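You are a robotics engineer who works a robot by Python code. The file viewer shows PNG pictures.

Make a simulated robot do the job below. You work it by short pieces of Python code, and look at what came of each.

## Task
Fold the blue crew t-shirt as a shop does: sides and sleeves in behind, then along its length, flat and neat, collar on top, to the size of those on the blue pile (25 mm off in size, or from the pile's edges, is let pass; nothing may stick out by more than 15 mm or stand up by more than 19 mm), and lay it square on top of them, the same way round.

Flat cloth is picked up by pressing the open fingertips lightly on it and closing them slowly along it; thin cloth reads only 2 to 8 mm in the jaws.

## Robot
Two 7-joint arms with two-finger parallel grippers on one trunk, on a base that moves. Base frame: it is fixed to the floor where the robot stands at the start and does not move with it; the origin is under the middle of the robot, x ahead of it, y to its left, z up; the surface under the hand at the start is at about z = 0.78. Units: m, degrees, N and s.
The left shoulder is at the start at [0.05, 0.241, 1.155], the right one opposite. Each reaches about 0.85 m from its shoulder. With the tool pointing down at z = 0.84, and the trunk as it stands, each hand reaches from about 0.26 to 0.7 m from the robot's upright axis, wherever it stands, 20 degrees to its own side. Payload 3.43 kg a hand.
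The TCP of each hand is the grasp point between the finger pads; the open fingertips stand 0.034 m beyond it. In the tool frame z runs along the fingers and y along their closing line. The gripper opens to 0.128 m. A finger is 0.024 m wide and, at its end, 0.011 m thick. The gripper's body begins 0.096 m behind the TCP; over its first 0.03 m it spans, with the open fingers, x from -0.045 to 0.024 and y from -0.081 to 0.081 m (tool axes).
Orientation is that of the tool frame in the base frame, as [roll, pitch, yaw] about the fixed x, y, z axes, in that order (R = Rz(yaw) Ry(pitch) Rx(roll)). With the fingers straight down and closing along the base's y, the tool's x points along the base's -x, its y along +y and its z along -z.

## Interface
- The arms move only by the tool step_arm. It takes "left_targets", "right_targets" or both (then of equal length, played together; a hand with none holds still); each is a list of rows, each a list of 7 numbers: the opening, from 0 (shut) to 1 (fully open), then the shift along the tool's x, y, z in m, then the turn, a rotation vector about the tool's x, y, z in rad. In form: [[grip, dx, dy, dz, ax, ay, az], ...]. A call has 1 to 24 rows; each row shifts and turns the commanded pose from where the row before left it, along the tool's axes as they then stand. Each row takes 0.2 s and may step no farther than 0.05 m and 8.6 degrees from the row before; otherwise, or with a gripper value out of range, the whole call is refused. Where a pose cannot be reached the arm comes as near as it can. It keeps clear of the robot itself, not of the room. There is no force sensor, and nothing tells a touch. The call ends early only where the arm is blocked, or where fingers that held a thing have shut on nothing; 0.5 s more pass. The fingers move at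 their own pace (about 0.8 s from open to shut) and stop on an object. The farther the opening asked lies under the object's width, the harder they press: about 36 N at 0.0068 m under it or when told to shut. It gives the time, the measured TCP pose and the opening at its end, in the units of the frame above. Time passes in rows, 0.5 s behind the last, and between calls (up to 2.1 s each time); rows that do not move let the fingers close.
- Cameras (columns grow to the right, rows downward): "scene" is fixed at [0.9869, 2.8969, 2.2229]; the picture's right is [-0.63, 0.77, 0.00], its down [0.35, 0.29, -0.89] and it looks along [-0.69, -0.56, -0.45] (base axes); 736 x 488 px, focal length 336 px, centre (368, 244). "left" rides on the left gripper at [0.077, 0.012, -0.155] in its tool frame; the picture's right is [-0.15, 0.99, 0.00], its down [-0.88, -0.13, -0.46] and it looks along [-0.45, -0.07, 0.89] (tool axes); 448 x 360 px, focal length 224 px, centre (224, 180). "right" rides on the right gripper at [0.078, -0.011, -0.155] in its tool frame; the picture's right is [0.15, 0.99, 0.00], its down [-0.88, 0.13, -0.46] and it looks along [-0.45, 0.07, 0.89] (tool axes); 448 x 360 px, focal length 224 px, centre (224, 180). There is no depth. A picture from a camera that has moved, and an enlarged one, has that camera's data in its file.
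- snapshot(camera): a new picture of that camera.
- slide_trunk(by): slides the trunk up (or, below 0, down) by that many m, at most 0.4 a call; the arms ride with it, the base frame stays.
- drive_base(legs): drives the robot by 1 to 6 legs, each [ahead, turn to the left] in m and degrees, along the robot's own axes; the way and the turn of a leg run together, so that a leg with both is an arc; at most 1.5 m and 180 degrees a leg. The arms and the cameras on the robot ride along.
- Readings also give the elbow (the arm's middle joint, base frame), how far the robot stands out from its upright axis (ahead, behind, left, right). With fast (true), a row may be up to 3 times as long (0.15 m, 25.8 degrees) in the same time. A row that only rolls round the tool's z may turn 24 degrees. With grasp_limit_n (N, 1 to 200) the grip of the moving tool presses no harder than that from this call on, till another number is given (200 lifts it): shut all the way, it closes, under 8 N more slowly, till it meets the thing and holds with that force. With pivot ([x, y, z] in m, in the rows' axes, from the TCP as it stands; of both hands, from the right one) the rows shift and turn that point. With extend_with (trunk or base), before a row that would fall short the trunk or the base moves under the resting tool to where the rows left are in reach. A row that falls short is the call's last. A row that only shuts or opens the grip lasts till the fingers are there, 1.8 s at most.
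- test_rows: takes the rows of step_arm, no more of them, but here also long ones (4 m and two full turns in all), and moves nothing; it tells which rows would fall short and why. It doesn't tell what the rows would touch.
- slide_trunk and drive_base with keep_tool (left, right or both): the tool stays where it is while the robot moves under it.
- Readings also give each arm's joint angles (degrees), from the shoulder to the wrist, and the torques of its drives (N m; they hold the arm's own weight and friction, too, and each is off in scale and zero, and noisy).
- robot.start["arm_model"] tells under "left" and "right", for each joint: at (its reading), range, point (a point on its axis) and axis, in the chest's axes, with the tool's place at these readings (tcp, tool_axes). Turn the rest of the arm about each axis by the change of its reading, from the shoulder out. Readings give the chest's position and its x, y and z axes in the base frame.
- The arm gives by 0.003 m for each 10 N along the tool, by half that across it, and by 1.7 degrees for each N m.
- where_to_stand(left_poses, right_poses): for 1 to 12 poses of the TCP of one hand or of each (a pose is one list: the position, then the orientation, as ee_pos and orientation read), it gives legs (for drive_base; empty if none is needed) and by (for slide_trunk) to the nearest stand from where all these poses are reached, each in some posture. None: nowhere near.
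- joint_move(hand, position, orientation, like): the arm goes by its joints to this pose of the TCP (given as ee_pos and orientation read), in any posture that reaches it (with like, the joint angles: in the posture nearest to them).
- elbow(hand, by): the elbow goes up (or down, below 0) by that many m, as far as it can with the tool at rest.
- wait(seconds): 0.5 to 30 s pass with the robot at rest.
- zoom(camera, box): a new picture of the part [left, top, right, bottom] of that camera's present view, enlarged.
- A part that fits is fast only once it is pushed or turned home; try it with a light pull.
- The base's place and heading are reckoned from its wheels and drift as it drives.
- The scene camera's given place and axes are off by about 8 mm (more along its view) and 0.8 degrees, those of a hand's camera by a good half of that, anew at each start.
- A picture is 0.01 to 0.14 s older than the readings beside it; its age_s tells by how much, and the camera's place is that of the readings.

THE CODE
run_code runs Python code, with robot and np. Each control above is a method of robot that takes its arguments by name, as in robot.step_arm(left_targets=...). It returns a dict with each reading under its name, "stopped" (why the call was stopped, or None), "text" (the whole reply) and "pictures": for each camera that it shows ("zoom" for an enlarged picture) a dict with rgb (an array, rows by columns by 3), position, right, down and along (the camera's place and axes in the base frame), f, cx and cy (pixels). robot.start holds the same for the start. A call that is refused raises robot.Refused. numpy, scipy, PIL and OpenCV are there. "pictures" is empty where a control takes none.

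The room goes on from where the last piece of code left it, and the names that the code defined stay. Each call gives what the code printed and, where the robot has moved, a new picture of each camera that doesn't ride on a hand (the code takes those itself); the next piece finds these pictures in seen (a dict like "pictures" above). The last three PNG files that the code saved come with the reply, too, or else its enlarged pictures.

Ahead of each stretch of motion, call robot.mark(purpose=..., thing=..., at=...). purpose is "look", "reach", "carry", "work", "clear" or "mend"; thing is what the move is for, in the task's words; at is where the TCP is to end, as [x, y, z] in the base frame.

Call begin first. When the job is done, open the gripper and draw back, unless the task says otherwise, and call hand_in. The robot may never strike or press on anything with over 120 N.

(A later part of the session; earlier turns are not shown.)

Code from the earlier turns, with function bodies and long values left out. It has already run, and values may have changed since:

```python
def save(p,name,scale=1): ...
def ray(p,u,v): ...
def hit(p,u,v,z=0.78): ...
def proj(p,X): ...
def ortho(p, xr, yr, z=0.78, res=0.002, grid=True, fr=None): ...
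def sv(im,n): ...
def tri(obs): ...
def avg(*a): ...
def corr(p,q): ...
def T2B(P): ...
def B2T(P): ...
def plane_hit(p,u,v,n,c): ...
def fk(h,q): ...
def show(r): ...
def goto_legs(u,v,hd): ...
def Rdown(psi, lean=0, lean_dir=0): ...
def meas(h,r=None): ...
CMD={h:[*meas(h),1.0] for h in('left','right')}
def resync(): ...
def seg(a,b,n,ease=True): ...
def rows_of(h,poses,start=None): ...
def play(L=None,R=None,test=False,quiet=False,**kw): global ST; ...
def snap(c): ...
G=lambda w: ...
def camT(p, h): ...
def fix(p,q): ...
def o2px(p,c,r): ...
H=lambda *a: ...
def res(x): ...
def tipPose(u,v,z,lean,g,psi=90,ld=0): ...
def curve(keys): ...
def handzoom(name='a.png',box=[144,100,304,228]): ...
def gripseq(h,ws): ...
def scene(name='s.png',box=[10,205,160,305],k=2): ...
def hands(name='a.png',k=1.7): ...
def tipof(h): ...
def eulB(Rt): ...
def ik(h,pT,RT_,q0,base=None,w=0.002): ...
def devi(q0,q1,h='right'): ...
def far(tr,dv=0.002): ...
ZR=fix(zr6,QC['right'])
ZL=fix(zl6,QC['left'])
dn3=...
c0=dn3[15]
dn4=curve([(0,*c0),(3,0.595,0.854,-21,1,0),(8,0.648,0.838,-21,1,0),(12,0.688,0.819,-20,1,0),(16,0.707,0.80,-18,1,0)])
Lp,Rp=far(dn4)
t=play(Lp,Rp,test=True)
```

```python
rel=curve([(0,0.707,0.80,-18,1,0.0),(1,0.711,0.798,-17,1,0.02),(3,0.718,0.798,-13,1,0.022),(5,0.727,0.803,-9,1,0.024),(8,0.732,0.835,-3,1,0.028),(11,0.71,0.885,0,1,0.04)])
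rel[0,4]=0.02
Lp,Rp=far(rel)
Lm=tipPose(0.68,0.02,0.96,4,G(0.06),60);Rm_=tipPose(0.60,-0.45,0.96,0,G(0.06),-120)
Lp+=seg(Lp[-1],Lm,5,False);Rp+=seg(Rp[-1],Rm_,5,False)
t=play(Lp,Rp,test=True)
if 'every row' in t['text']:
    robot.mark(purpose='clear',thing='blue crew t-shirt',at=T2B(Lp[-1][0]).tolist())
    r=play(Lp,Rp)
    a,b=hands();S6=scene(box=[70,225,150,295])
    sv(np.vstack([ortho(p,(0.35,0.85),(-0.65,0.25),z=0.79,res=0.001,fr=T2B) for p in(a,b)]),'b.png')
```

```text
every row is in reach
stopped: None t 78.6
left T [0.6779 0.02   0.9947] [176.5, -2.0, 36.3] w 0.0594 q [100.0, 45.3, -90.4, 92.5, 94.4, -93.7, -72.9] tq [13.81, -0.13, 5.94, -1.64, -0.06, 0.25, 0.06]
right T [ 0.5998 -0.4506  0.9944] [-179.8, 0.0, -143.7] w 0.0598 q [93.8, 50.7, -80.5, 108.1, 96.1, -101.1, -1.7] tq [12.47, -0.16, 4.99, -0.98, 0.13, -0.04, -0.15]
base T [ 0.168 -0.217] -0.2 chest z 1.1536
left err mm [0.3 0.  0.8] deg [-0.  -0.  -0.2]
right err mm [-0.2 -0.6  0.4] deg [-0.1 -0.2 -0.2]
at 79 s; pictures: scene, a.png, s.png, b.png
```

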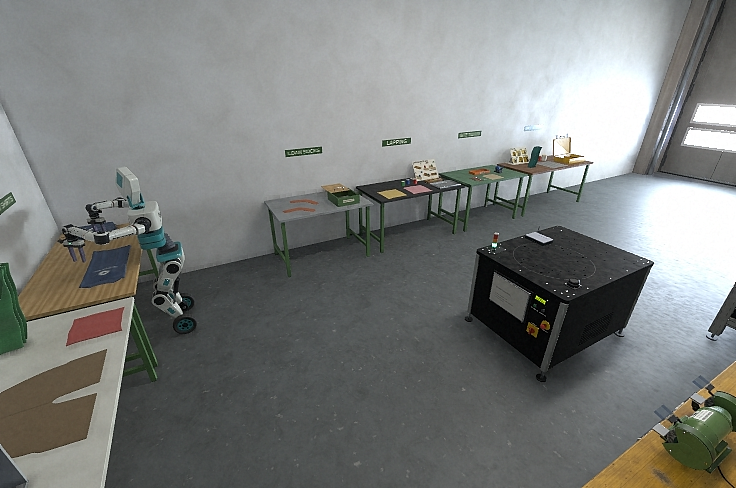

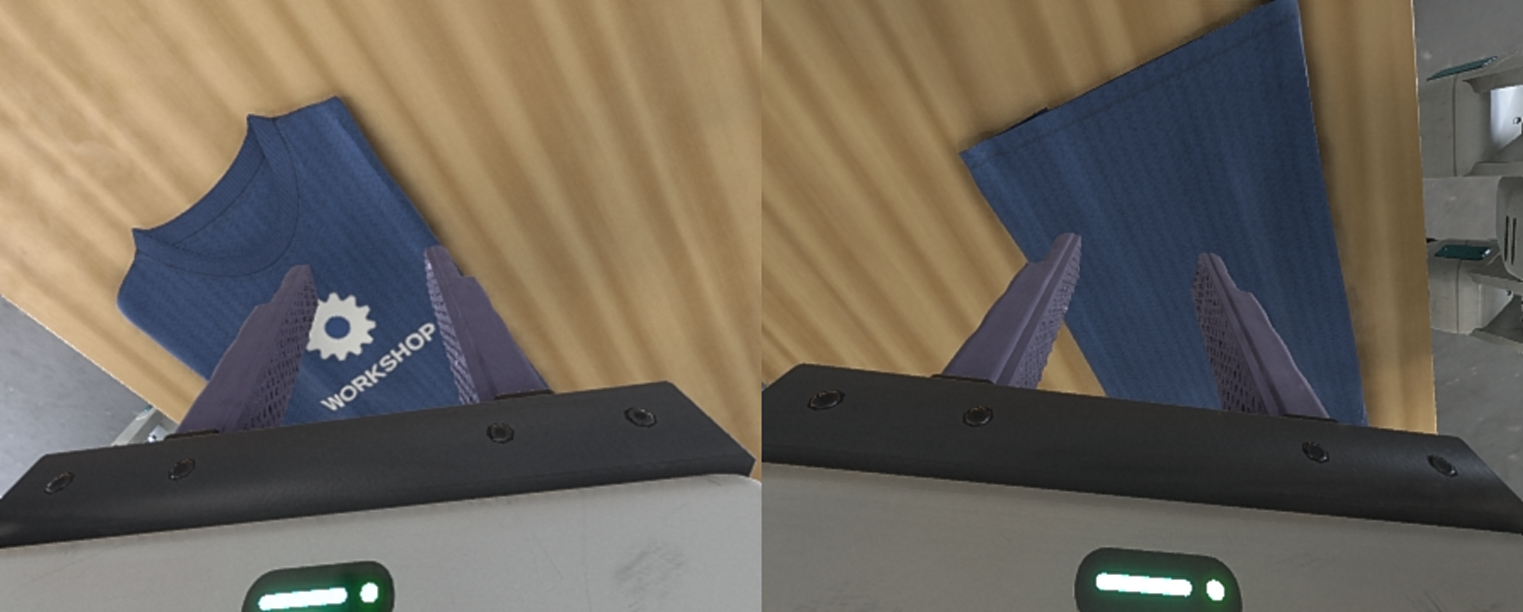

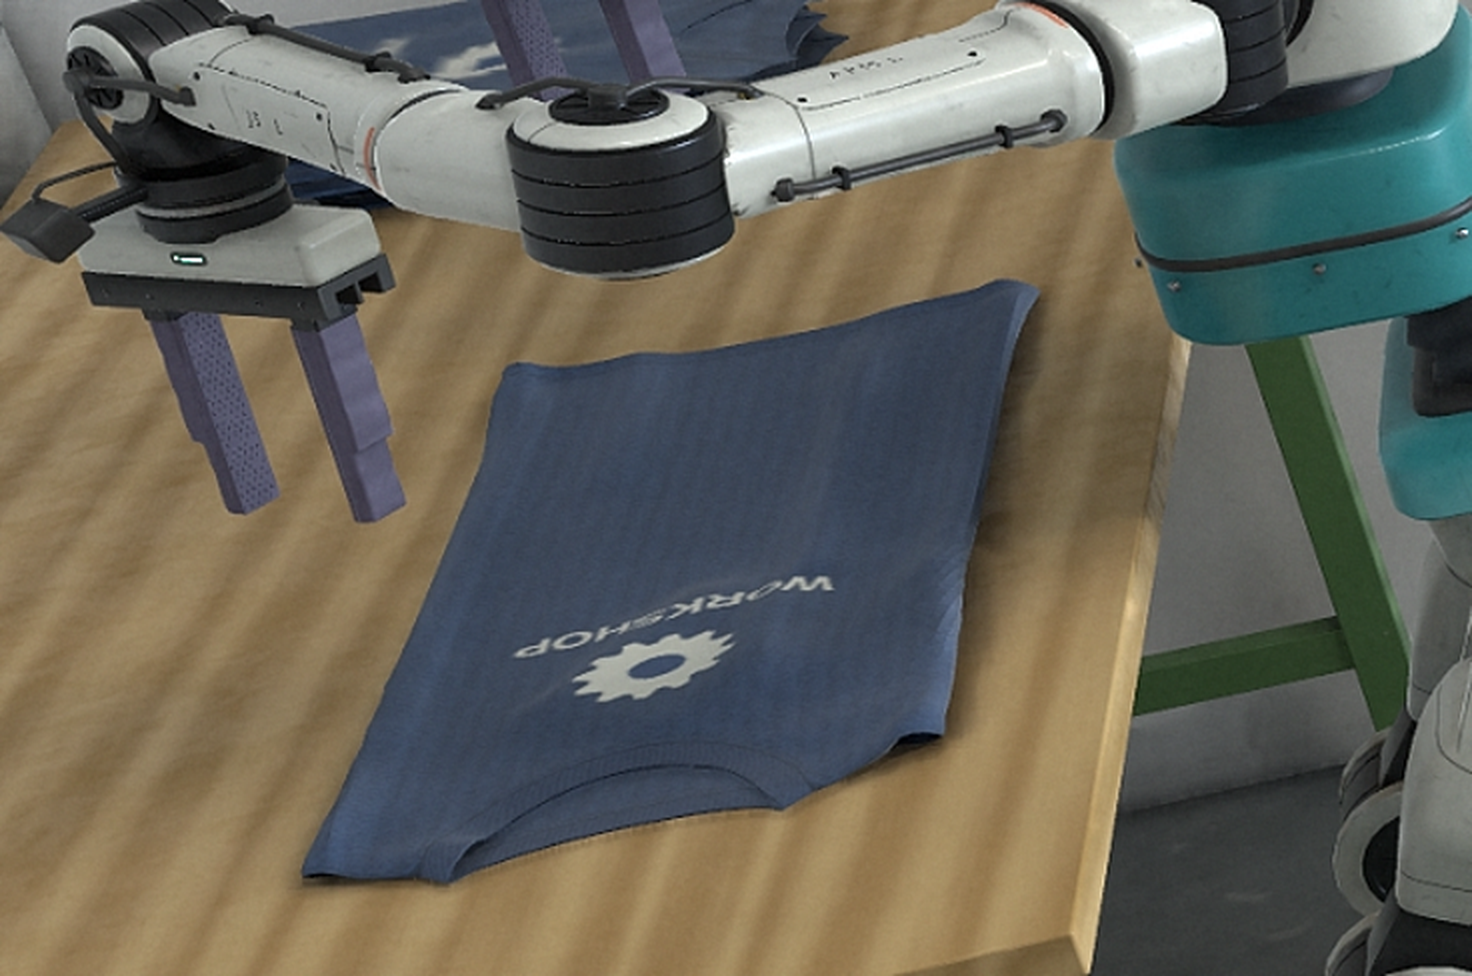

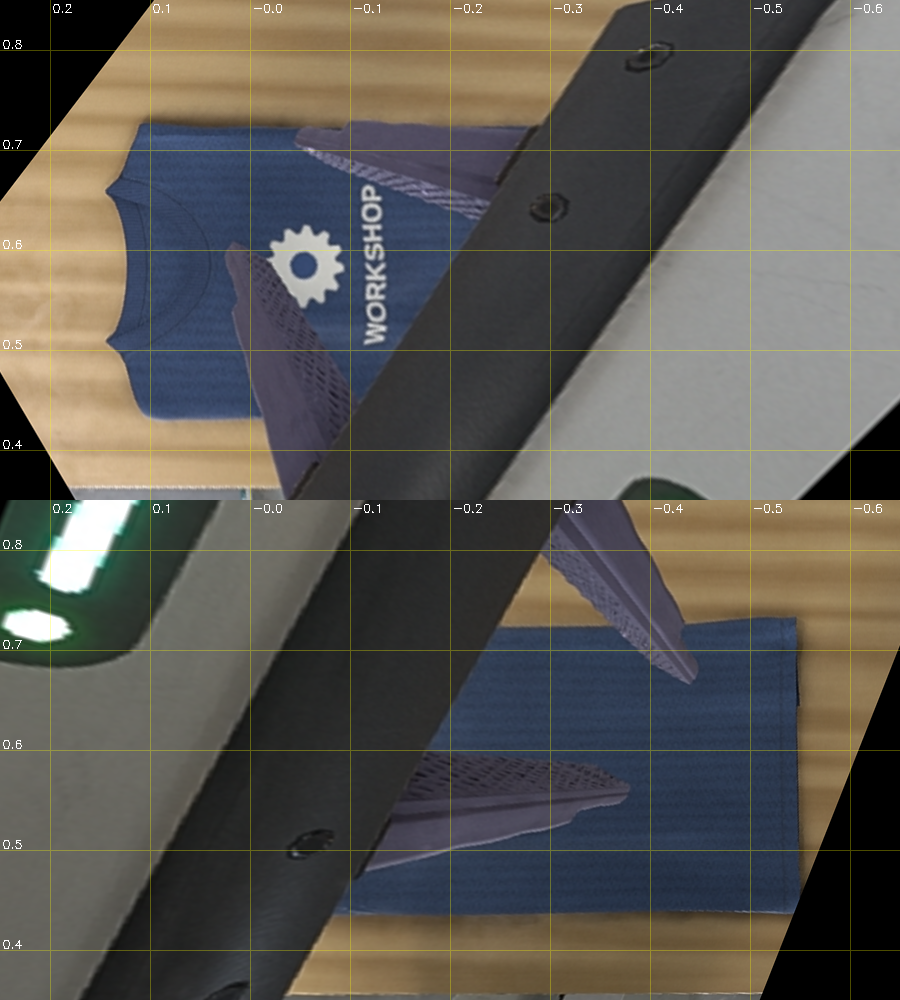

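```python
def pair(u,v,z,phi,lean,d,w):
    e=np.array([np.cos(np.radians(phi)),np.sin(np.radians(phi))])*d
    return tipPose(u+e[0],v+e[1],z,lean,G(w),phi,phi-90),tipPose(u-e[0],v-e[1],z,lean,G(w),phi+180,phi-90)
def pairs(tr):
    P=[pair(*k) for k in tr];return [p[0] for p in P],[p[1] for p in P]
UM,VM,D=0.5795,-0.217,0.1045
hov=pair(UM,VM,0.84,0,0,D,0.06)
Lp=seg(CMD['left'],hov[0],9);Rp=seg(CMD['right'],hov[1],9)
lift=curve([(0,UM,VM,0.78,0,0,D,0),(3,UM,VM+0.005,0.82,0,0,D+0.001,0),(9,UM+0.005,VM+0.05,0.97,0,0,D+0.001,0),(14,UM+0.015,VM+0.075,1.09,8,3,D+0.001,0),(17,UM+0.025,VM+0.07,1.135,25,10,D+0.001,0),(23,UM+0.03,VM+0.03,1.145,68,22,D+0.001,0),(27,UM+0.03,VM,1.145,90,25,D+0.001,0)])
L2_,R2_=pairs(lift)
t=play(Lp+L2_,Rp+R2_,test=True)
```

```text
every row is in reach
at 79 s; pictures: scene
```

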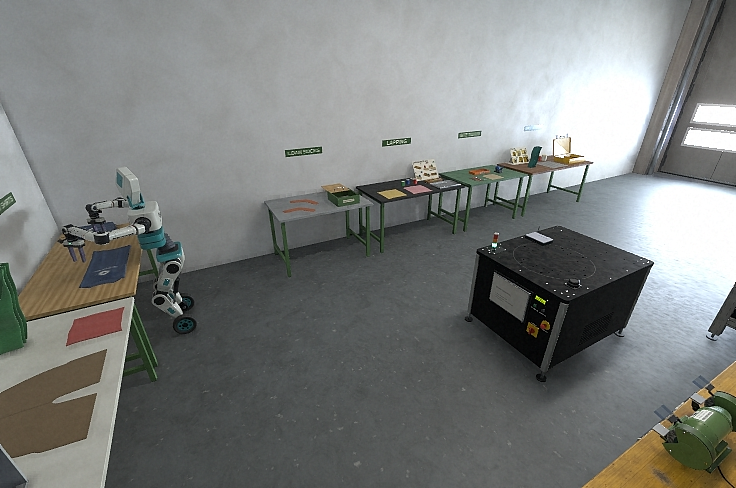

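```python
robot.mark(purpose='reach',thing='blue crew t-shirt',at=T2B(hov[0][0]).tolist())
r=play(Lp,Rp)
a,b=hands()
sv(np.vstack([ortho(p,(0.35,0.85),(-0.65,0.25),z=0.79,res=0.001,fr=T2B) for p in(a,b)]),'b.png')
```

```text
stopped: None t 80.8
left T [ 0.6838 -0.2174  0.8739] [-179.7, 0.0, -23.4] w 0.0594 q [87.6, 6.5, -95.0, 68.4, 89.6, -84.5, -117.7] tq [16.65, 0.2, 5.08, -0.73, -0.01, 0.17, 0.07]
right T [ 0.4754 -0.2169  0.8741] [-179.9, -0.2, 156.6] w 0.0598 q [81.8, 13.4, -91.4, 115.4, 81.5, -90.5, 101.9] tq [12.12, 0.01, 5.29, 1.12, 0.19, 0.11, -0.17]
base T [ 0.168 -0.217] -0.2 chest z 1.1551
left err mm [-0.2 -0.4 -0.1] deg [0.3 0.  0.1]
right err mm [0.4 0.1 0.1] deg [-0.1  0.2  0.1]
at 81 s; pictures: scene, a.png, b.png
```

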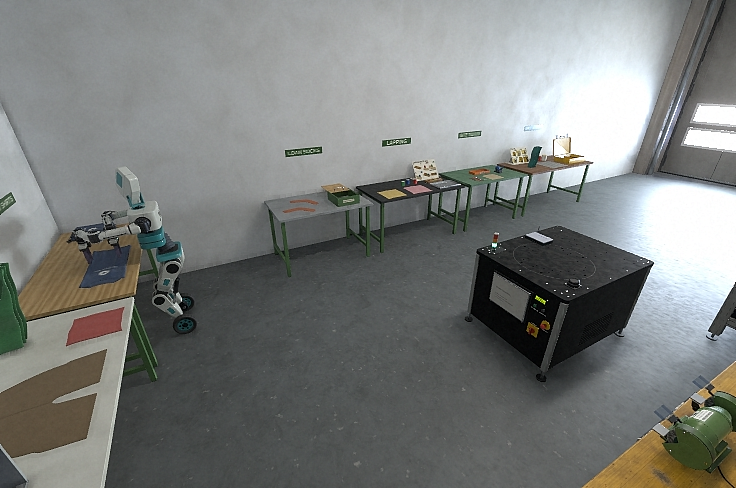

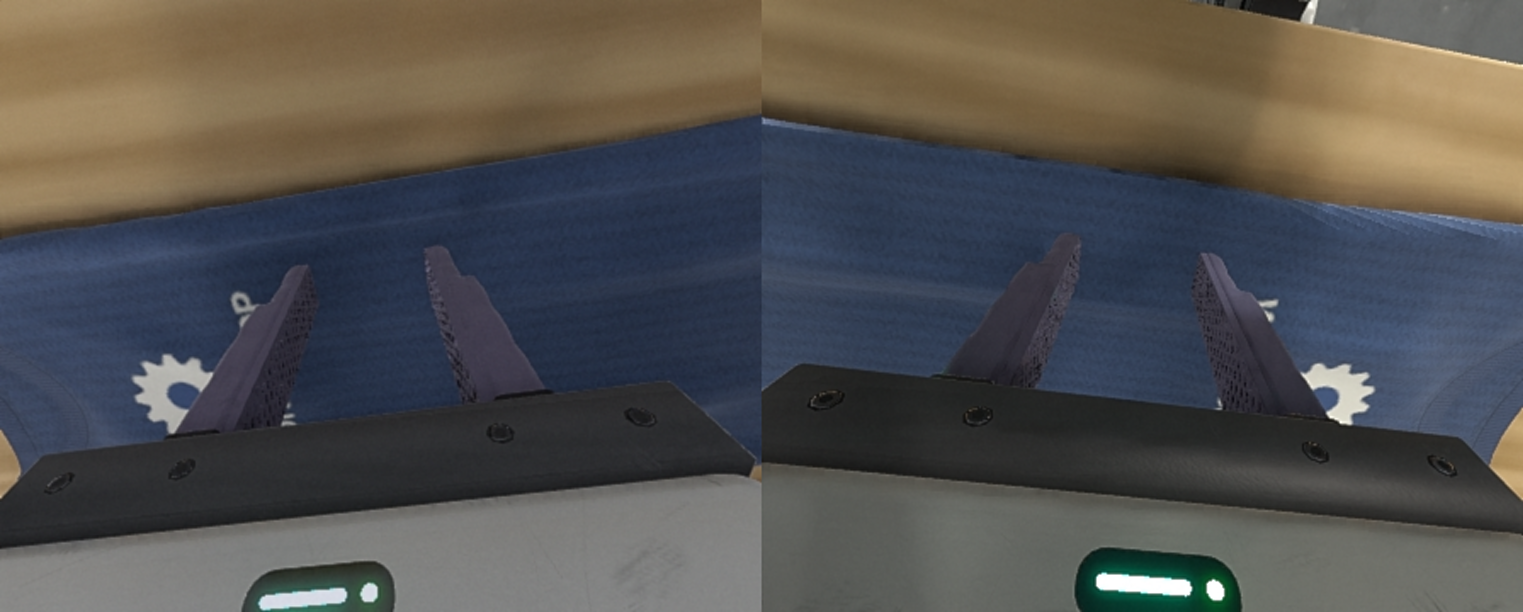

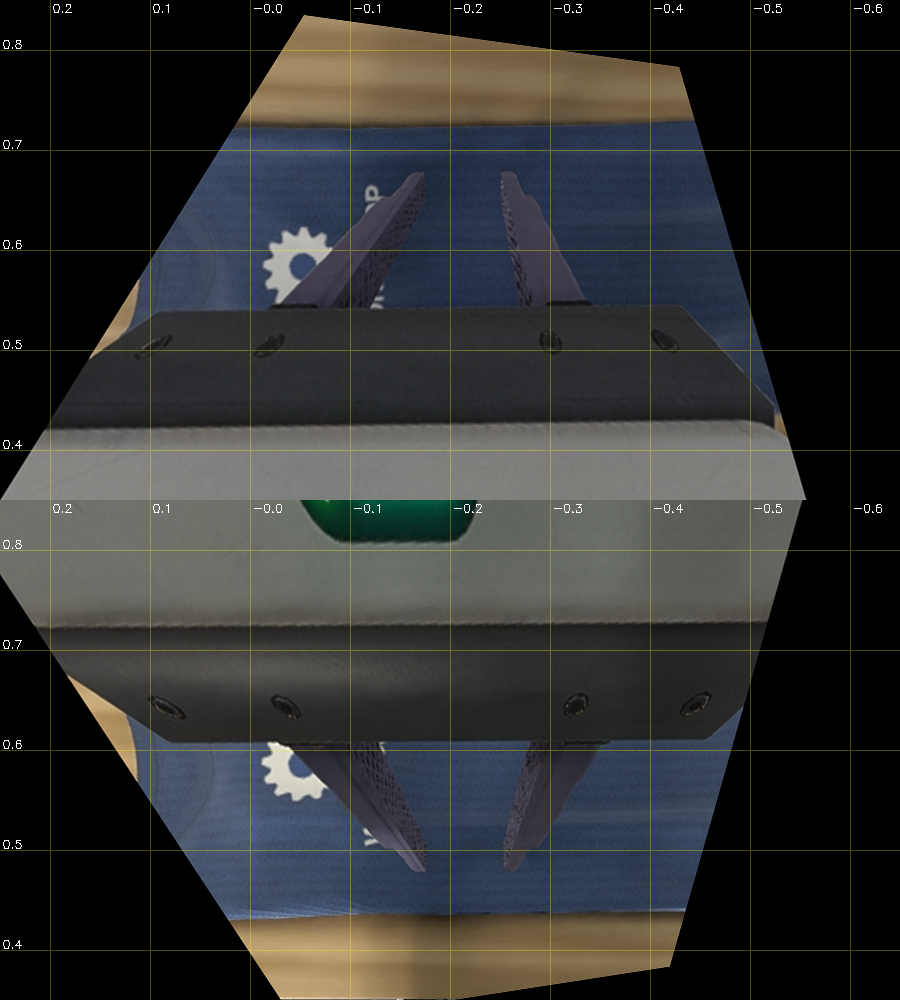

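```python
UM=0.5805
pp=pair(UM,VM,0.7805,0.5,0,D,0.06)
robot.mark(purpose='reach',thing='blue crew t-shirt',at=T2B(pp[0][0]).tolist())
r=play(seg(CMD['left'],pp[0],7),seg(CMD['right'],pp[1],7),quiet=True)
robot.mark(purpose='work',thing='blue crew t-shirt',at=T2B(pp[0][0]).tolist())
ws=list(np.linspace(0.06,0,8)[1:])
r=play(gripseq('left',ws),gripseq('right',ws))
_=handzoom(box=[124,70,324,230]);S6=scene(box=[70,225,150,295])
```

```text
left err mm [0.1 0.3 3.8] deg [ 0.1 -0.2 -0.2]
right err mm [ 0.2 -0.5  3.6] deg [ 0.   0.  -0.3]
stopped: None t 91.0
left T [ 0.6854 -0.2166  0.8185] [-180.0, -0.2, -23.2] w 0.0088 q [81.8, 5.6, -96.8, 65.3, 85.6, -79.7, -119.0] tq [13.15, -0.21, 2.93, -0.93, -0.19, 0.25, 0.04]
right T [ 0.4767 -0.217   0.8184] [179.8, 0.0, 157.2] w 0.0073 q [77.0, 13.5, -97.6, 112.7, 74.2, -85.1, 99.9] tq [9.49, 0.14, 2.56, 0.29, -0.04, -0.06, -0.11]
base T [ 0.168 -0.217] -0.2 chest z 1.1554
left err mm [ 0.4 -0.5  4. ] deg [ 0.  -0.2 -0.2]
right err mm [0.7 0.9 3.9] deg [0.2 0.  0.2]
at 91 s; pictures: scene, a.png, s.png
```

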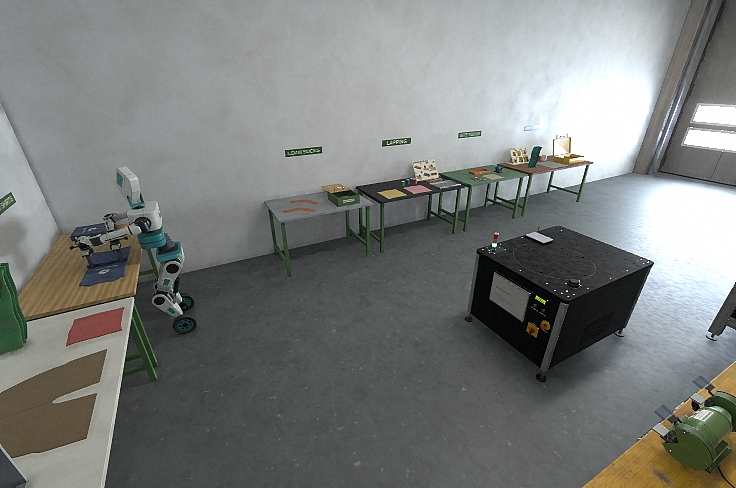

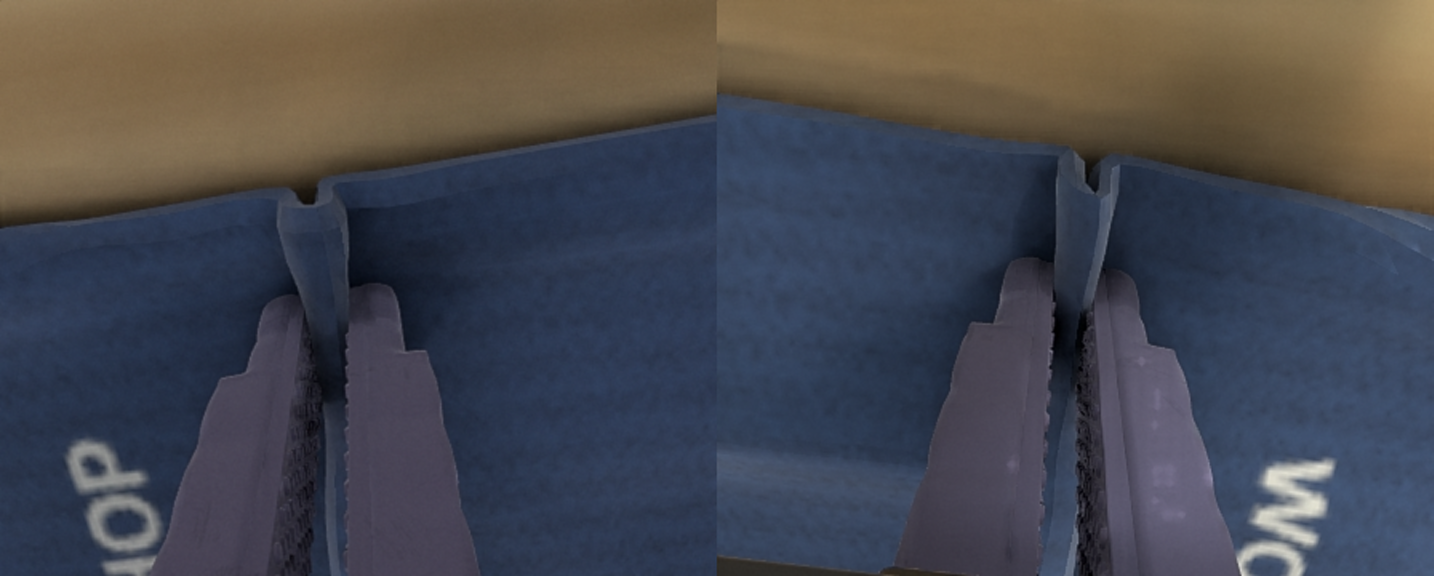

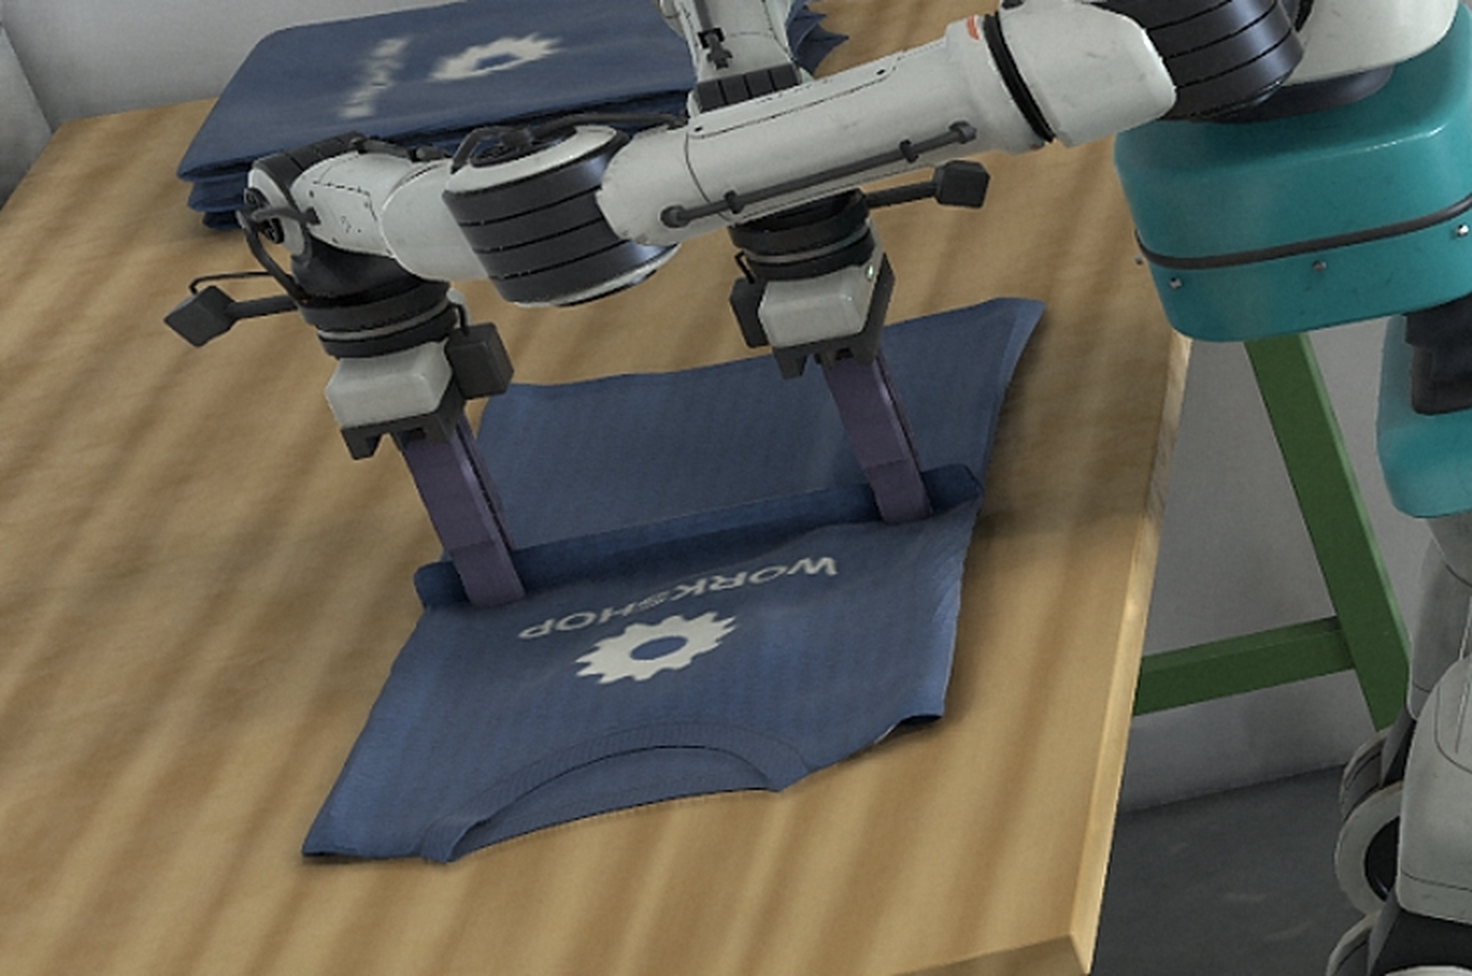

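```python
D1=D+0.0005
lift=curve([(0,UM,VM,0.7805,0.5,0,D,0),(3,UM,VM+0.005,0.825,0.5,0,D1,0),(8,UM+0.004,VM+0.045,0.97,0.5,0,D1,0),(13,UM+0.012,VM+0.07,1.09,4,2,D1,0),(17,UM+0.02,VM+0.07,1.14,18,7,D1,0)])
Lp,Rp=pairs(lift)
robot.mark(purpose='work',thing='blue crew t-shirt',at=T2B(Lp[-1][0]).tolist())
r=play(Lp,Rp)
a,b=hands();S6=scene(box=[55,195,165,295])
_=handzoom('b.png',box=[144,80,304,208])
```

```text
stopped: None t 95.1
left T [ 0.699  -0.1107  1.1738] [173.1, -0.3, -5.8] w 0.0088 q [115.8, 18.8, -85.4, 60.9, 109.1, -106.3, -114.9] tq [16.4, 0.5, 4.5, -2.61, -0.05, 0.27, 0.02]
right T [ 0.4998 -0.1757  1.1736] [-172.9, -0.1, 174.5] w 0.0073 q [129.1, -0.1, -85.8, 81.8, 125.9, -105.0, 67.7] tq [10.9, 3.4, 4.47, -3.61, 0.01, -0.05, -0.13]
base T [ 0.168 -0.217] -0.2 chest z 1.1549
left err mm [-0.  -0.1  0.1] deg [ 0.2 -0.3 -0.3]
right err mm [ 0.4 -0.2 -0.1] deg [-0.1  0.1  0. ]
at 97 s; pictures: scene, a.png, s.png, b.png
```

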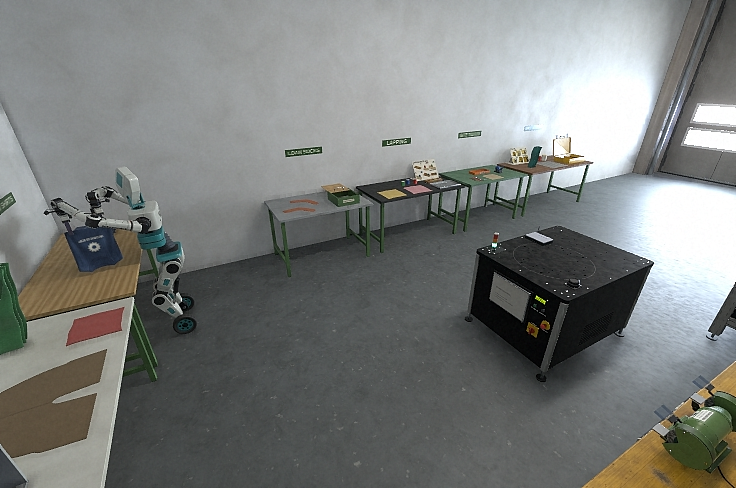

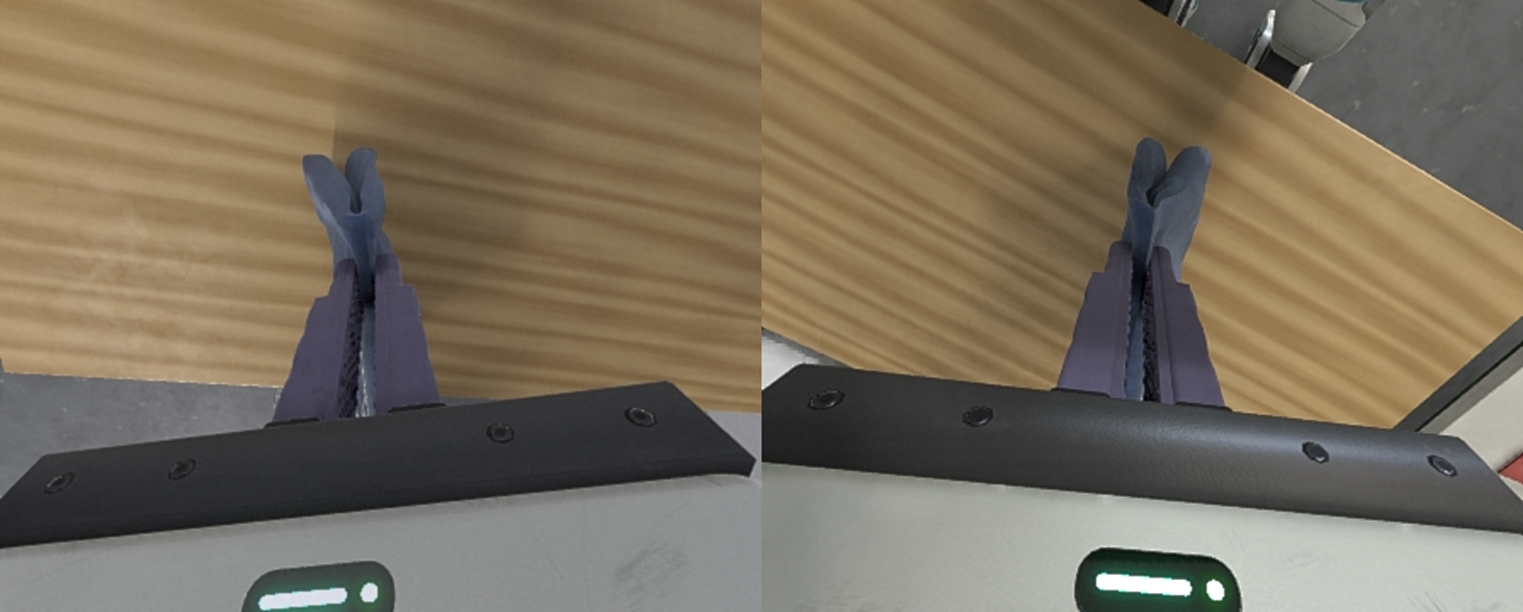

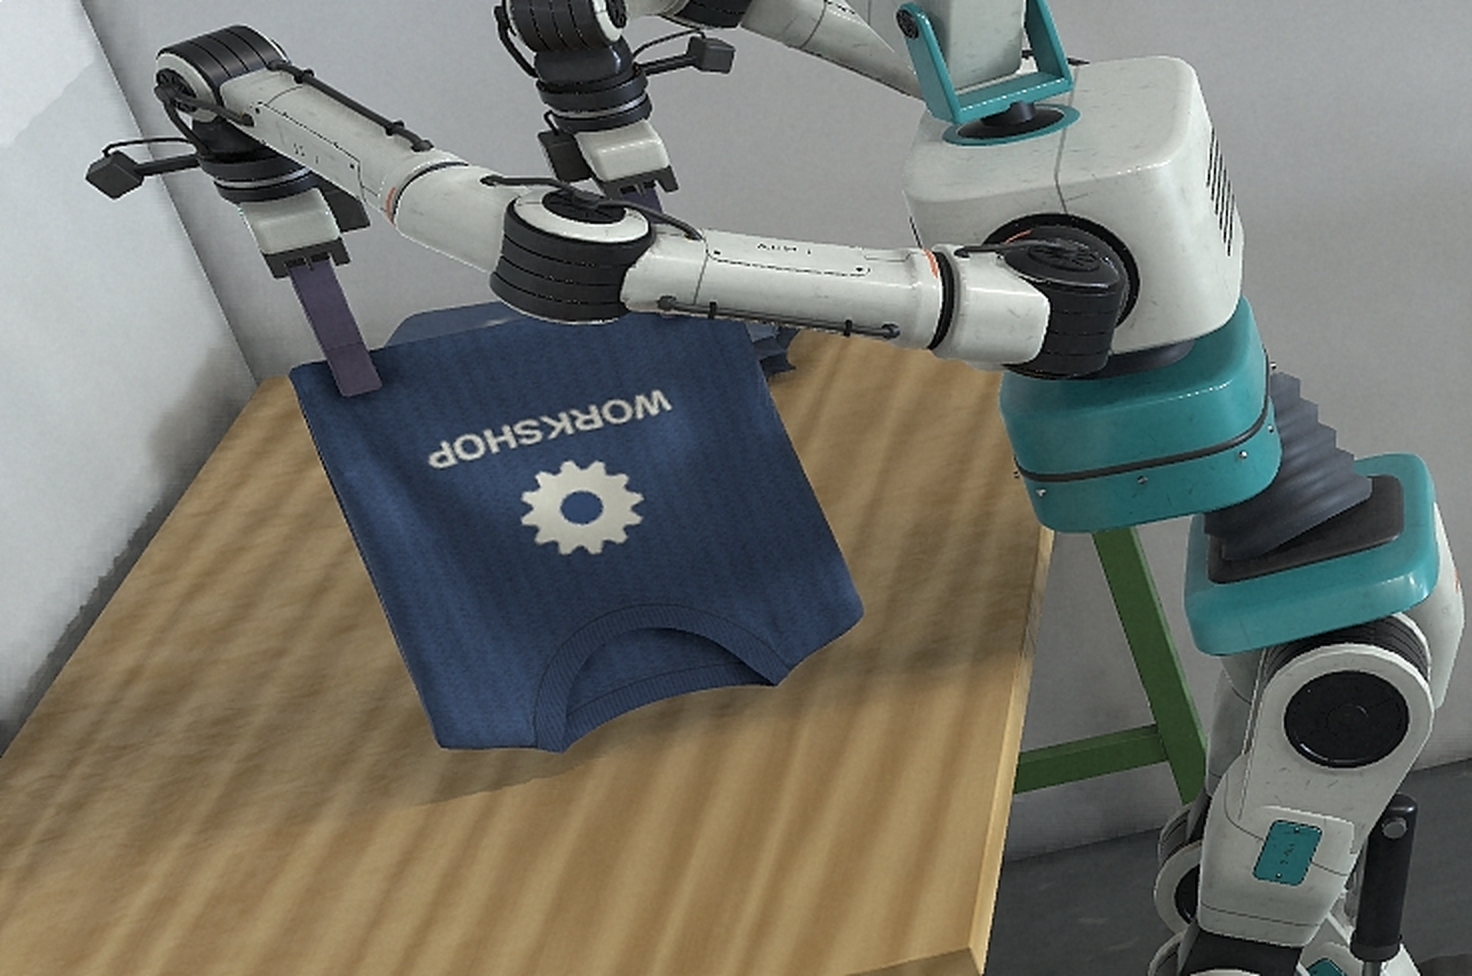

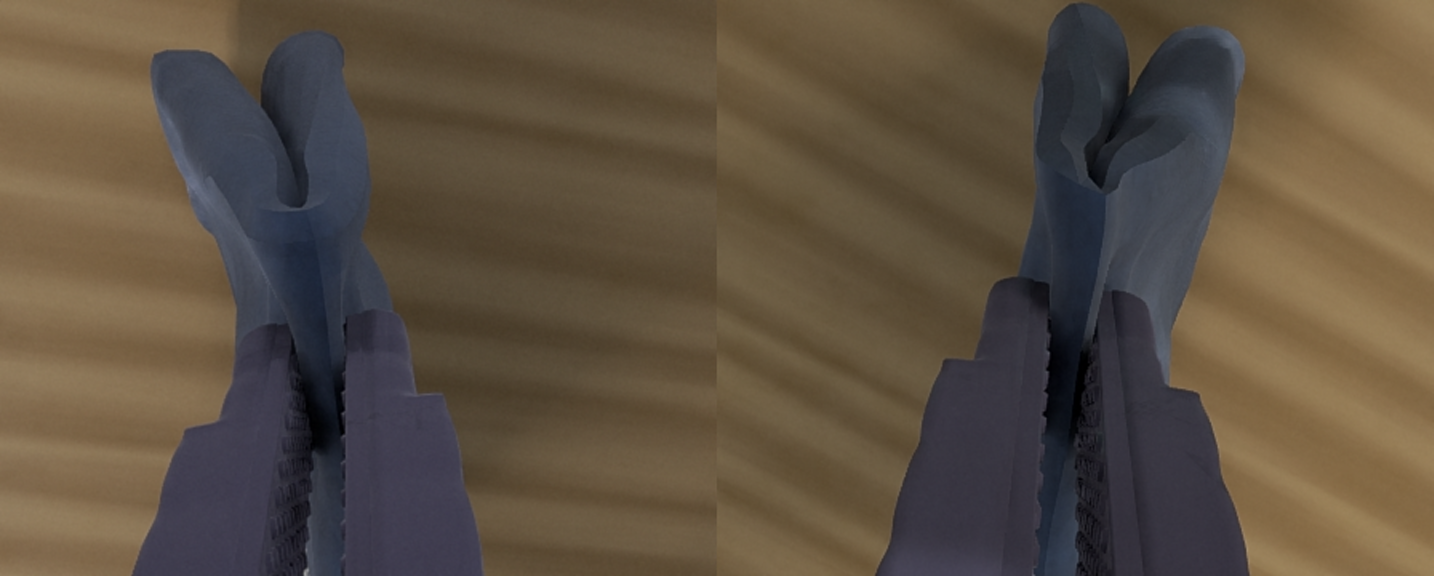

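```python
turn=curve([(0,UM+0.02,VM+0.07,1.14,18,7,D1,0),(3,UM+0.02,VM+0.062,1.145,32,11,D1,0),(10,UM+0.0,VM+0.015,1.145,78,21,D1,0),(13,UM-0.02,VM,1.145,90,23,D1,0)])
Lp,Rp=pairs(turn)
t=play(Lp,Rp,test=True)
if 'every row' in t['text']:
    robot.mark(purpose='work',thing='blue crew t-shirt',at=T2B(Lp[-1][0]).tolist())
    r=play(Lp,Rp)
    robot.mark(purpose='work',thing='blue crew t-shirt',at=T2B(Lp[-1][0]-[0.15,0,0]).tolist())
    r=robot.drive_base(legs=[[-0.15,0]]);ST=r;show(r);resync()
    a,b=hands();S6=scene(box=[75,195,185,295])
```

```text
every row is in reach
stopped: None t 99.9
left T [ 0.5476 -0.1116  1.1761] [157.0, 0.2, 66.2] w 0.0086 q [132.0, 34.8, -86.6, 114.9, 110.2, -95.9, -8.4] tq [9.56, -0.2, 4.15, -5.4, -0.51, 0.13, 0.02]
right T [ 0.5481 -0.3218  1.1763] [-157.2, -0.2, -113.7] w 0.007 q [130.4, 32.9, -85.0, 113.8, 109.5, -97.3, -7.1] tq [10.6, -0.17, 4.19, -4.17, -0.31, -0.06, -0.19]
base T [ 0.168 -0.217] -0.2 chest z 1.1551
left err mm [ 0.4  0.4 -0.2] deg [-0.2  0.  -0.3]
right err mm [0.9 0.2 0. ] deg [-0.2  0.2 -0.2]
stopped: None t 101.6
left T [ 0.3976 -0.1114  1.1763] [157.1, 0.2, 66.1] w 0.0086 q [131.9, 34.8, -86.6, 114.9, 110.3, -95.9, -8.5] tq [10.02, -0.89, 4.07, -4.87, -0.62, 0.14, 0.11]
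right T [ 0.3975 -0.3225  1.1766] [-157.1, 0.0, -113.7] w 0.007 q [130.3, 33.2, -84.8, 114.0, 109.4, -97.2, -7.3] tq [9.99, -0.53, 4.3, -3.93, -0.46, 0.03, -0.24]
base T [ 0.018 -0.22 ] -0.3 chest z 1.155
at 102 s; pictures: scene, a.png, s.png
```

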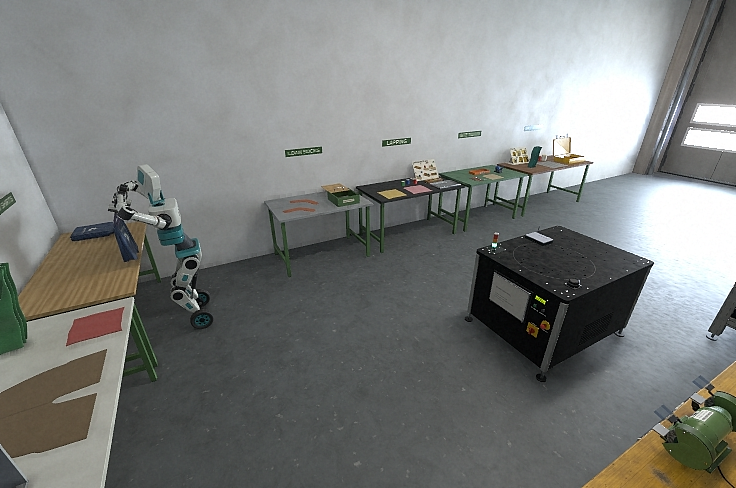

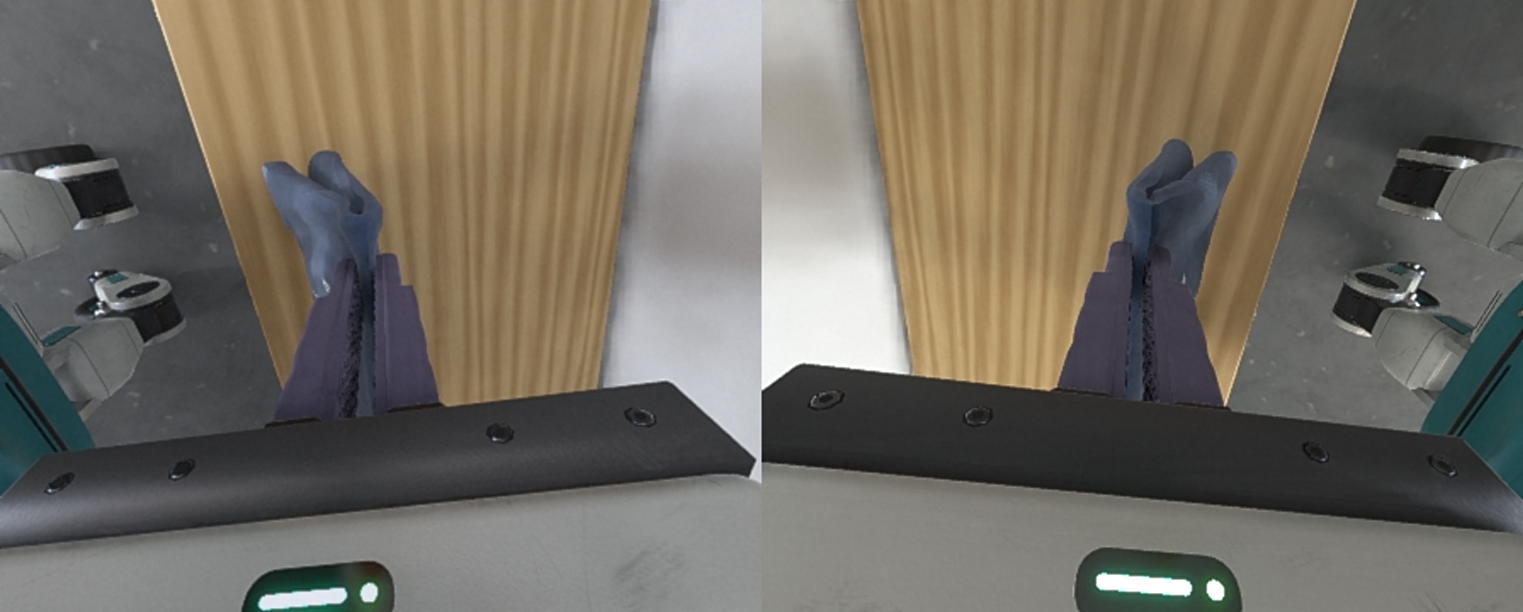

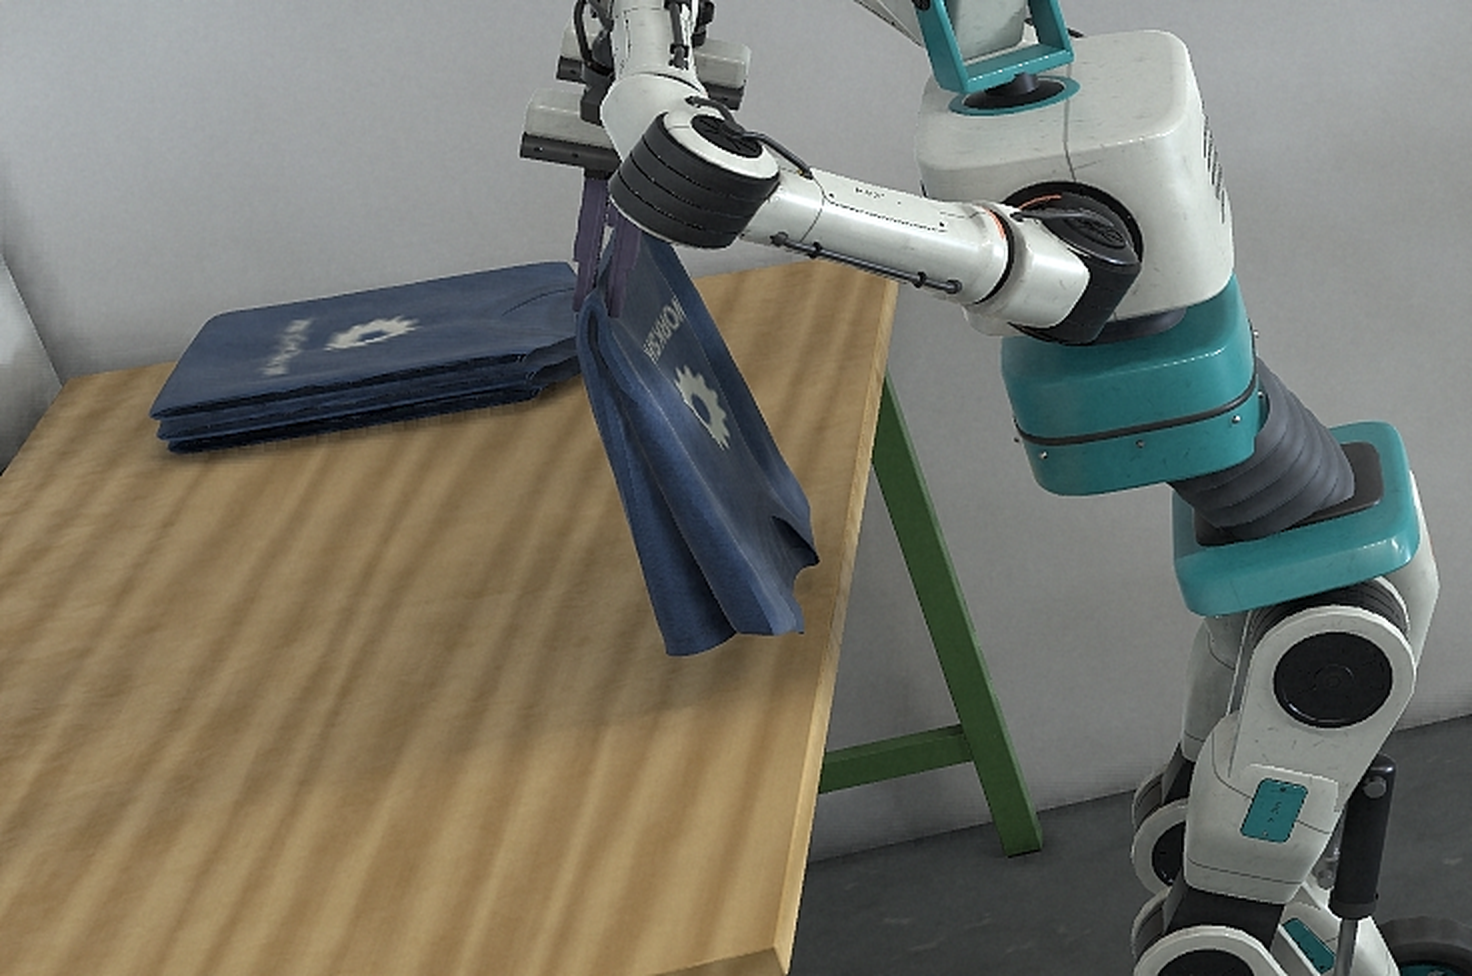

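```python
for n,px,v in [('hem front',(668,652),-0.08),('hem in',(735,635),-0.1),('shoulder',(775,635),-0.075),('collar',(803,632),-0.14),('far sh',(818,562),-0.36)]:
    print(n,np.round(B2T(plane_hit(S6,px[0]/2,px[1]/2,T2B([0,1,0]),v)),3))
tl,tr=tipof('left'),tipof('right');M=(tl+tr)/2;print(M,np.linalg.norm(tl-tr)/2)
lay=curve([(0,M[0],M[1],M[2],90,23,D1,0),(4,0.335,VM,1.13,90,14,D1,0),(8,0.298,VM,1.075,90,8,D1,0),(12,0.315,VM,1.015,90,3,D1,0),(16,0.385,VM,0.972,90,-5,D1,0),(24,0.50,VM,0.878,90,-12,D1,0),(30,0.57,VM,0.826,90,-8,D1,0),(34,0.605,VM,0.812,90,-3,D1,0),(37,0.64,VM,0.812,90,2,D1,0)])
t=play(*pairs(lay),test=True)
```

```text
hem front [ 0.438 -0.08   0.847]
hem in [ 0.393 -0.1    0.842]
shoulder [ 0.36  -0.075  0.845]
collar [ 0.352 -0.14   0.814]
far sh [ 0.363 -0.36   0.784]
[ 0.41081112 -0.21707514  1.14512979] 0.10547519466609255
every row is in reach
at 104 s; pictures: scene
```

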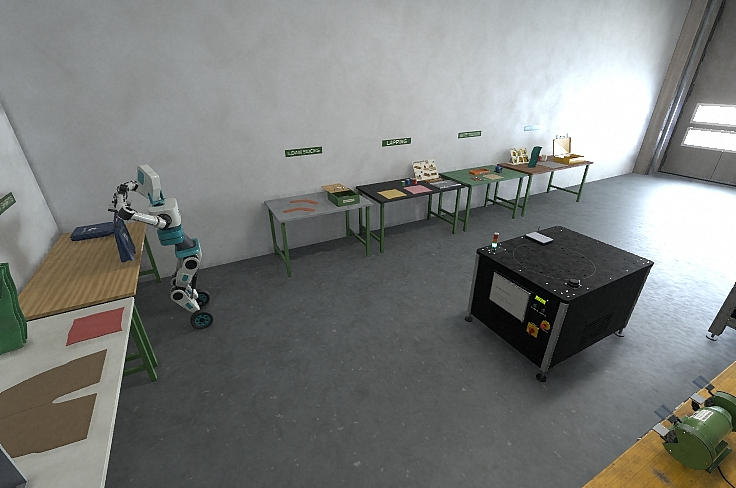

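```python
lay=curve([(0,M[0],M[1],M[2],90,23,D1,0),(4,0.345,VM,1.138,90,15,D1,0),(8,0.298,VM,1.105,90,9,D1,0),(11,0.297,VM,1.055,90,6,D1,0),(14,0.318,VM,1.015,90,2,D1,0),(18,0.385,VM,0.972,90,-5,D1,0),(24,0.48,VM,0.895,90,-12,D1,0)])
Lp,Rp=pairs(lay)
robot.mark(purpose='work',thing='blue crew t-shirt',at=T2B(pair(0.605,VM,0.812,90,-3,D1,0)[0][0]).tolist())
r=play(Lp,Rp)
a,b=hands();S6=scene(box=[85,215,165,285])
```

```text
stopped: None t 110.5
left T [ 0.488  -0.112   0.9287] [-168.2, 0.2, 66.6] w 0.0086 q [99.2, 23.5, -103.1, 81.7, 109.7, -88.5, -34.0] tq [16.72, -0.23, 5.65, -2.37, 0.06, -0.06, 0.01]
right T [ 0.4874 -0.3223  0.9286] [168.1, 0.0, -113.3] w 0.0068 q [97.7, 22.4, -100.9, 80.8, 108.3, -89.9, -33.7] tq [15.82, 0.07, 5.47, -1.18, 0.22, -0.09, -0.07]
base T [ 0.018 -0.22 ] -0.3 chest z 1.1553
left err mm [0.9 0.  0.4] deg [-0.2 -0.2  0.1]
right err mm [ 0.3 -0.3  0.3] deg [ 0.  -0.1  0.2]
at 111 s; pictures: scene, a.png, s.png
```

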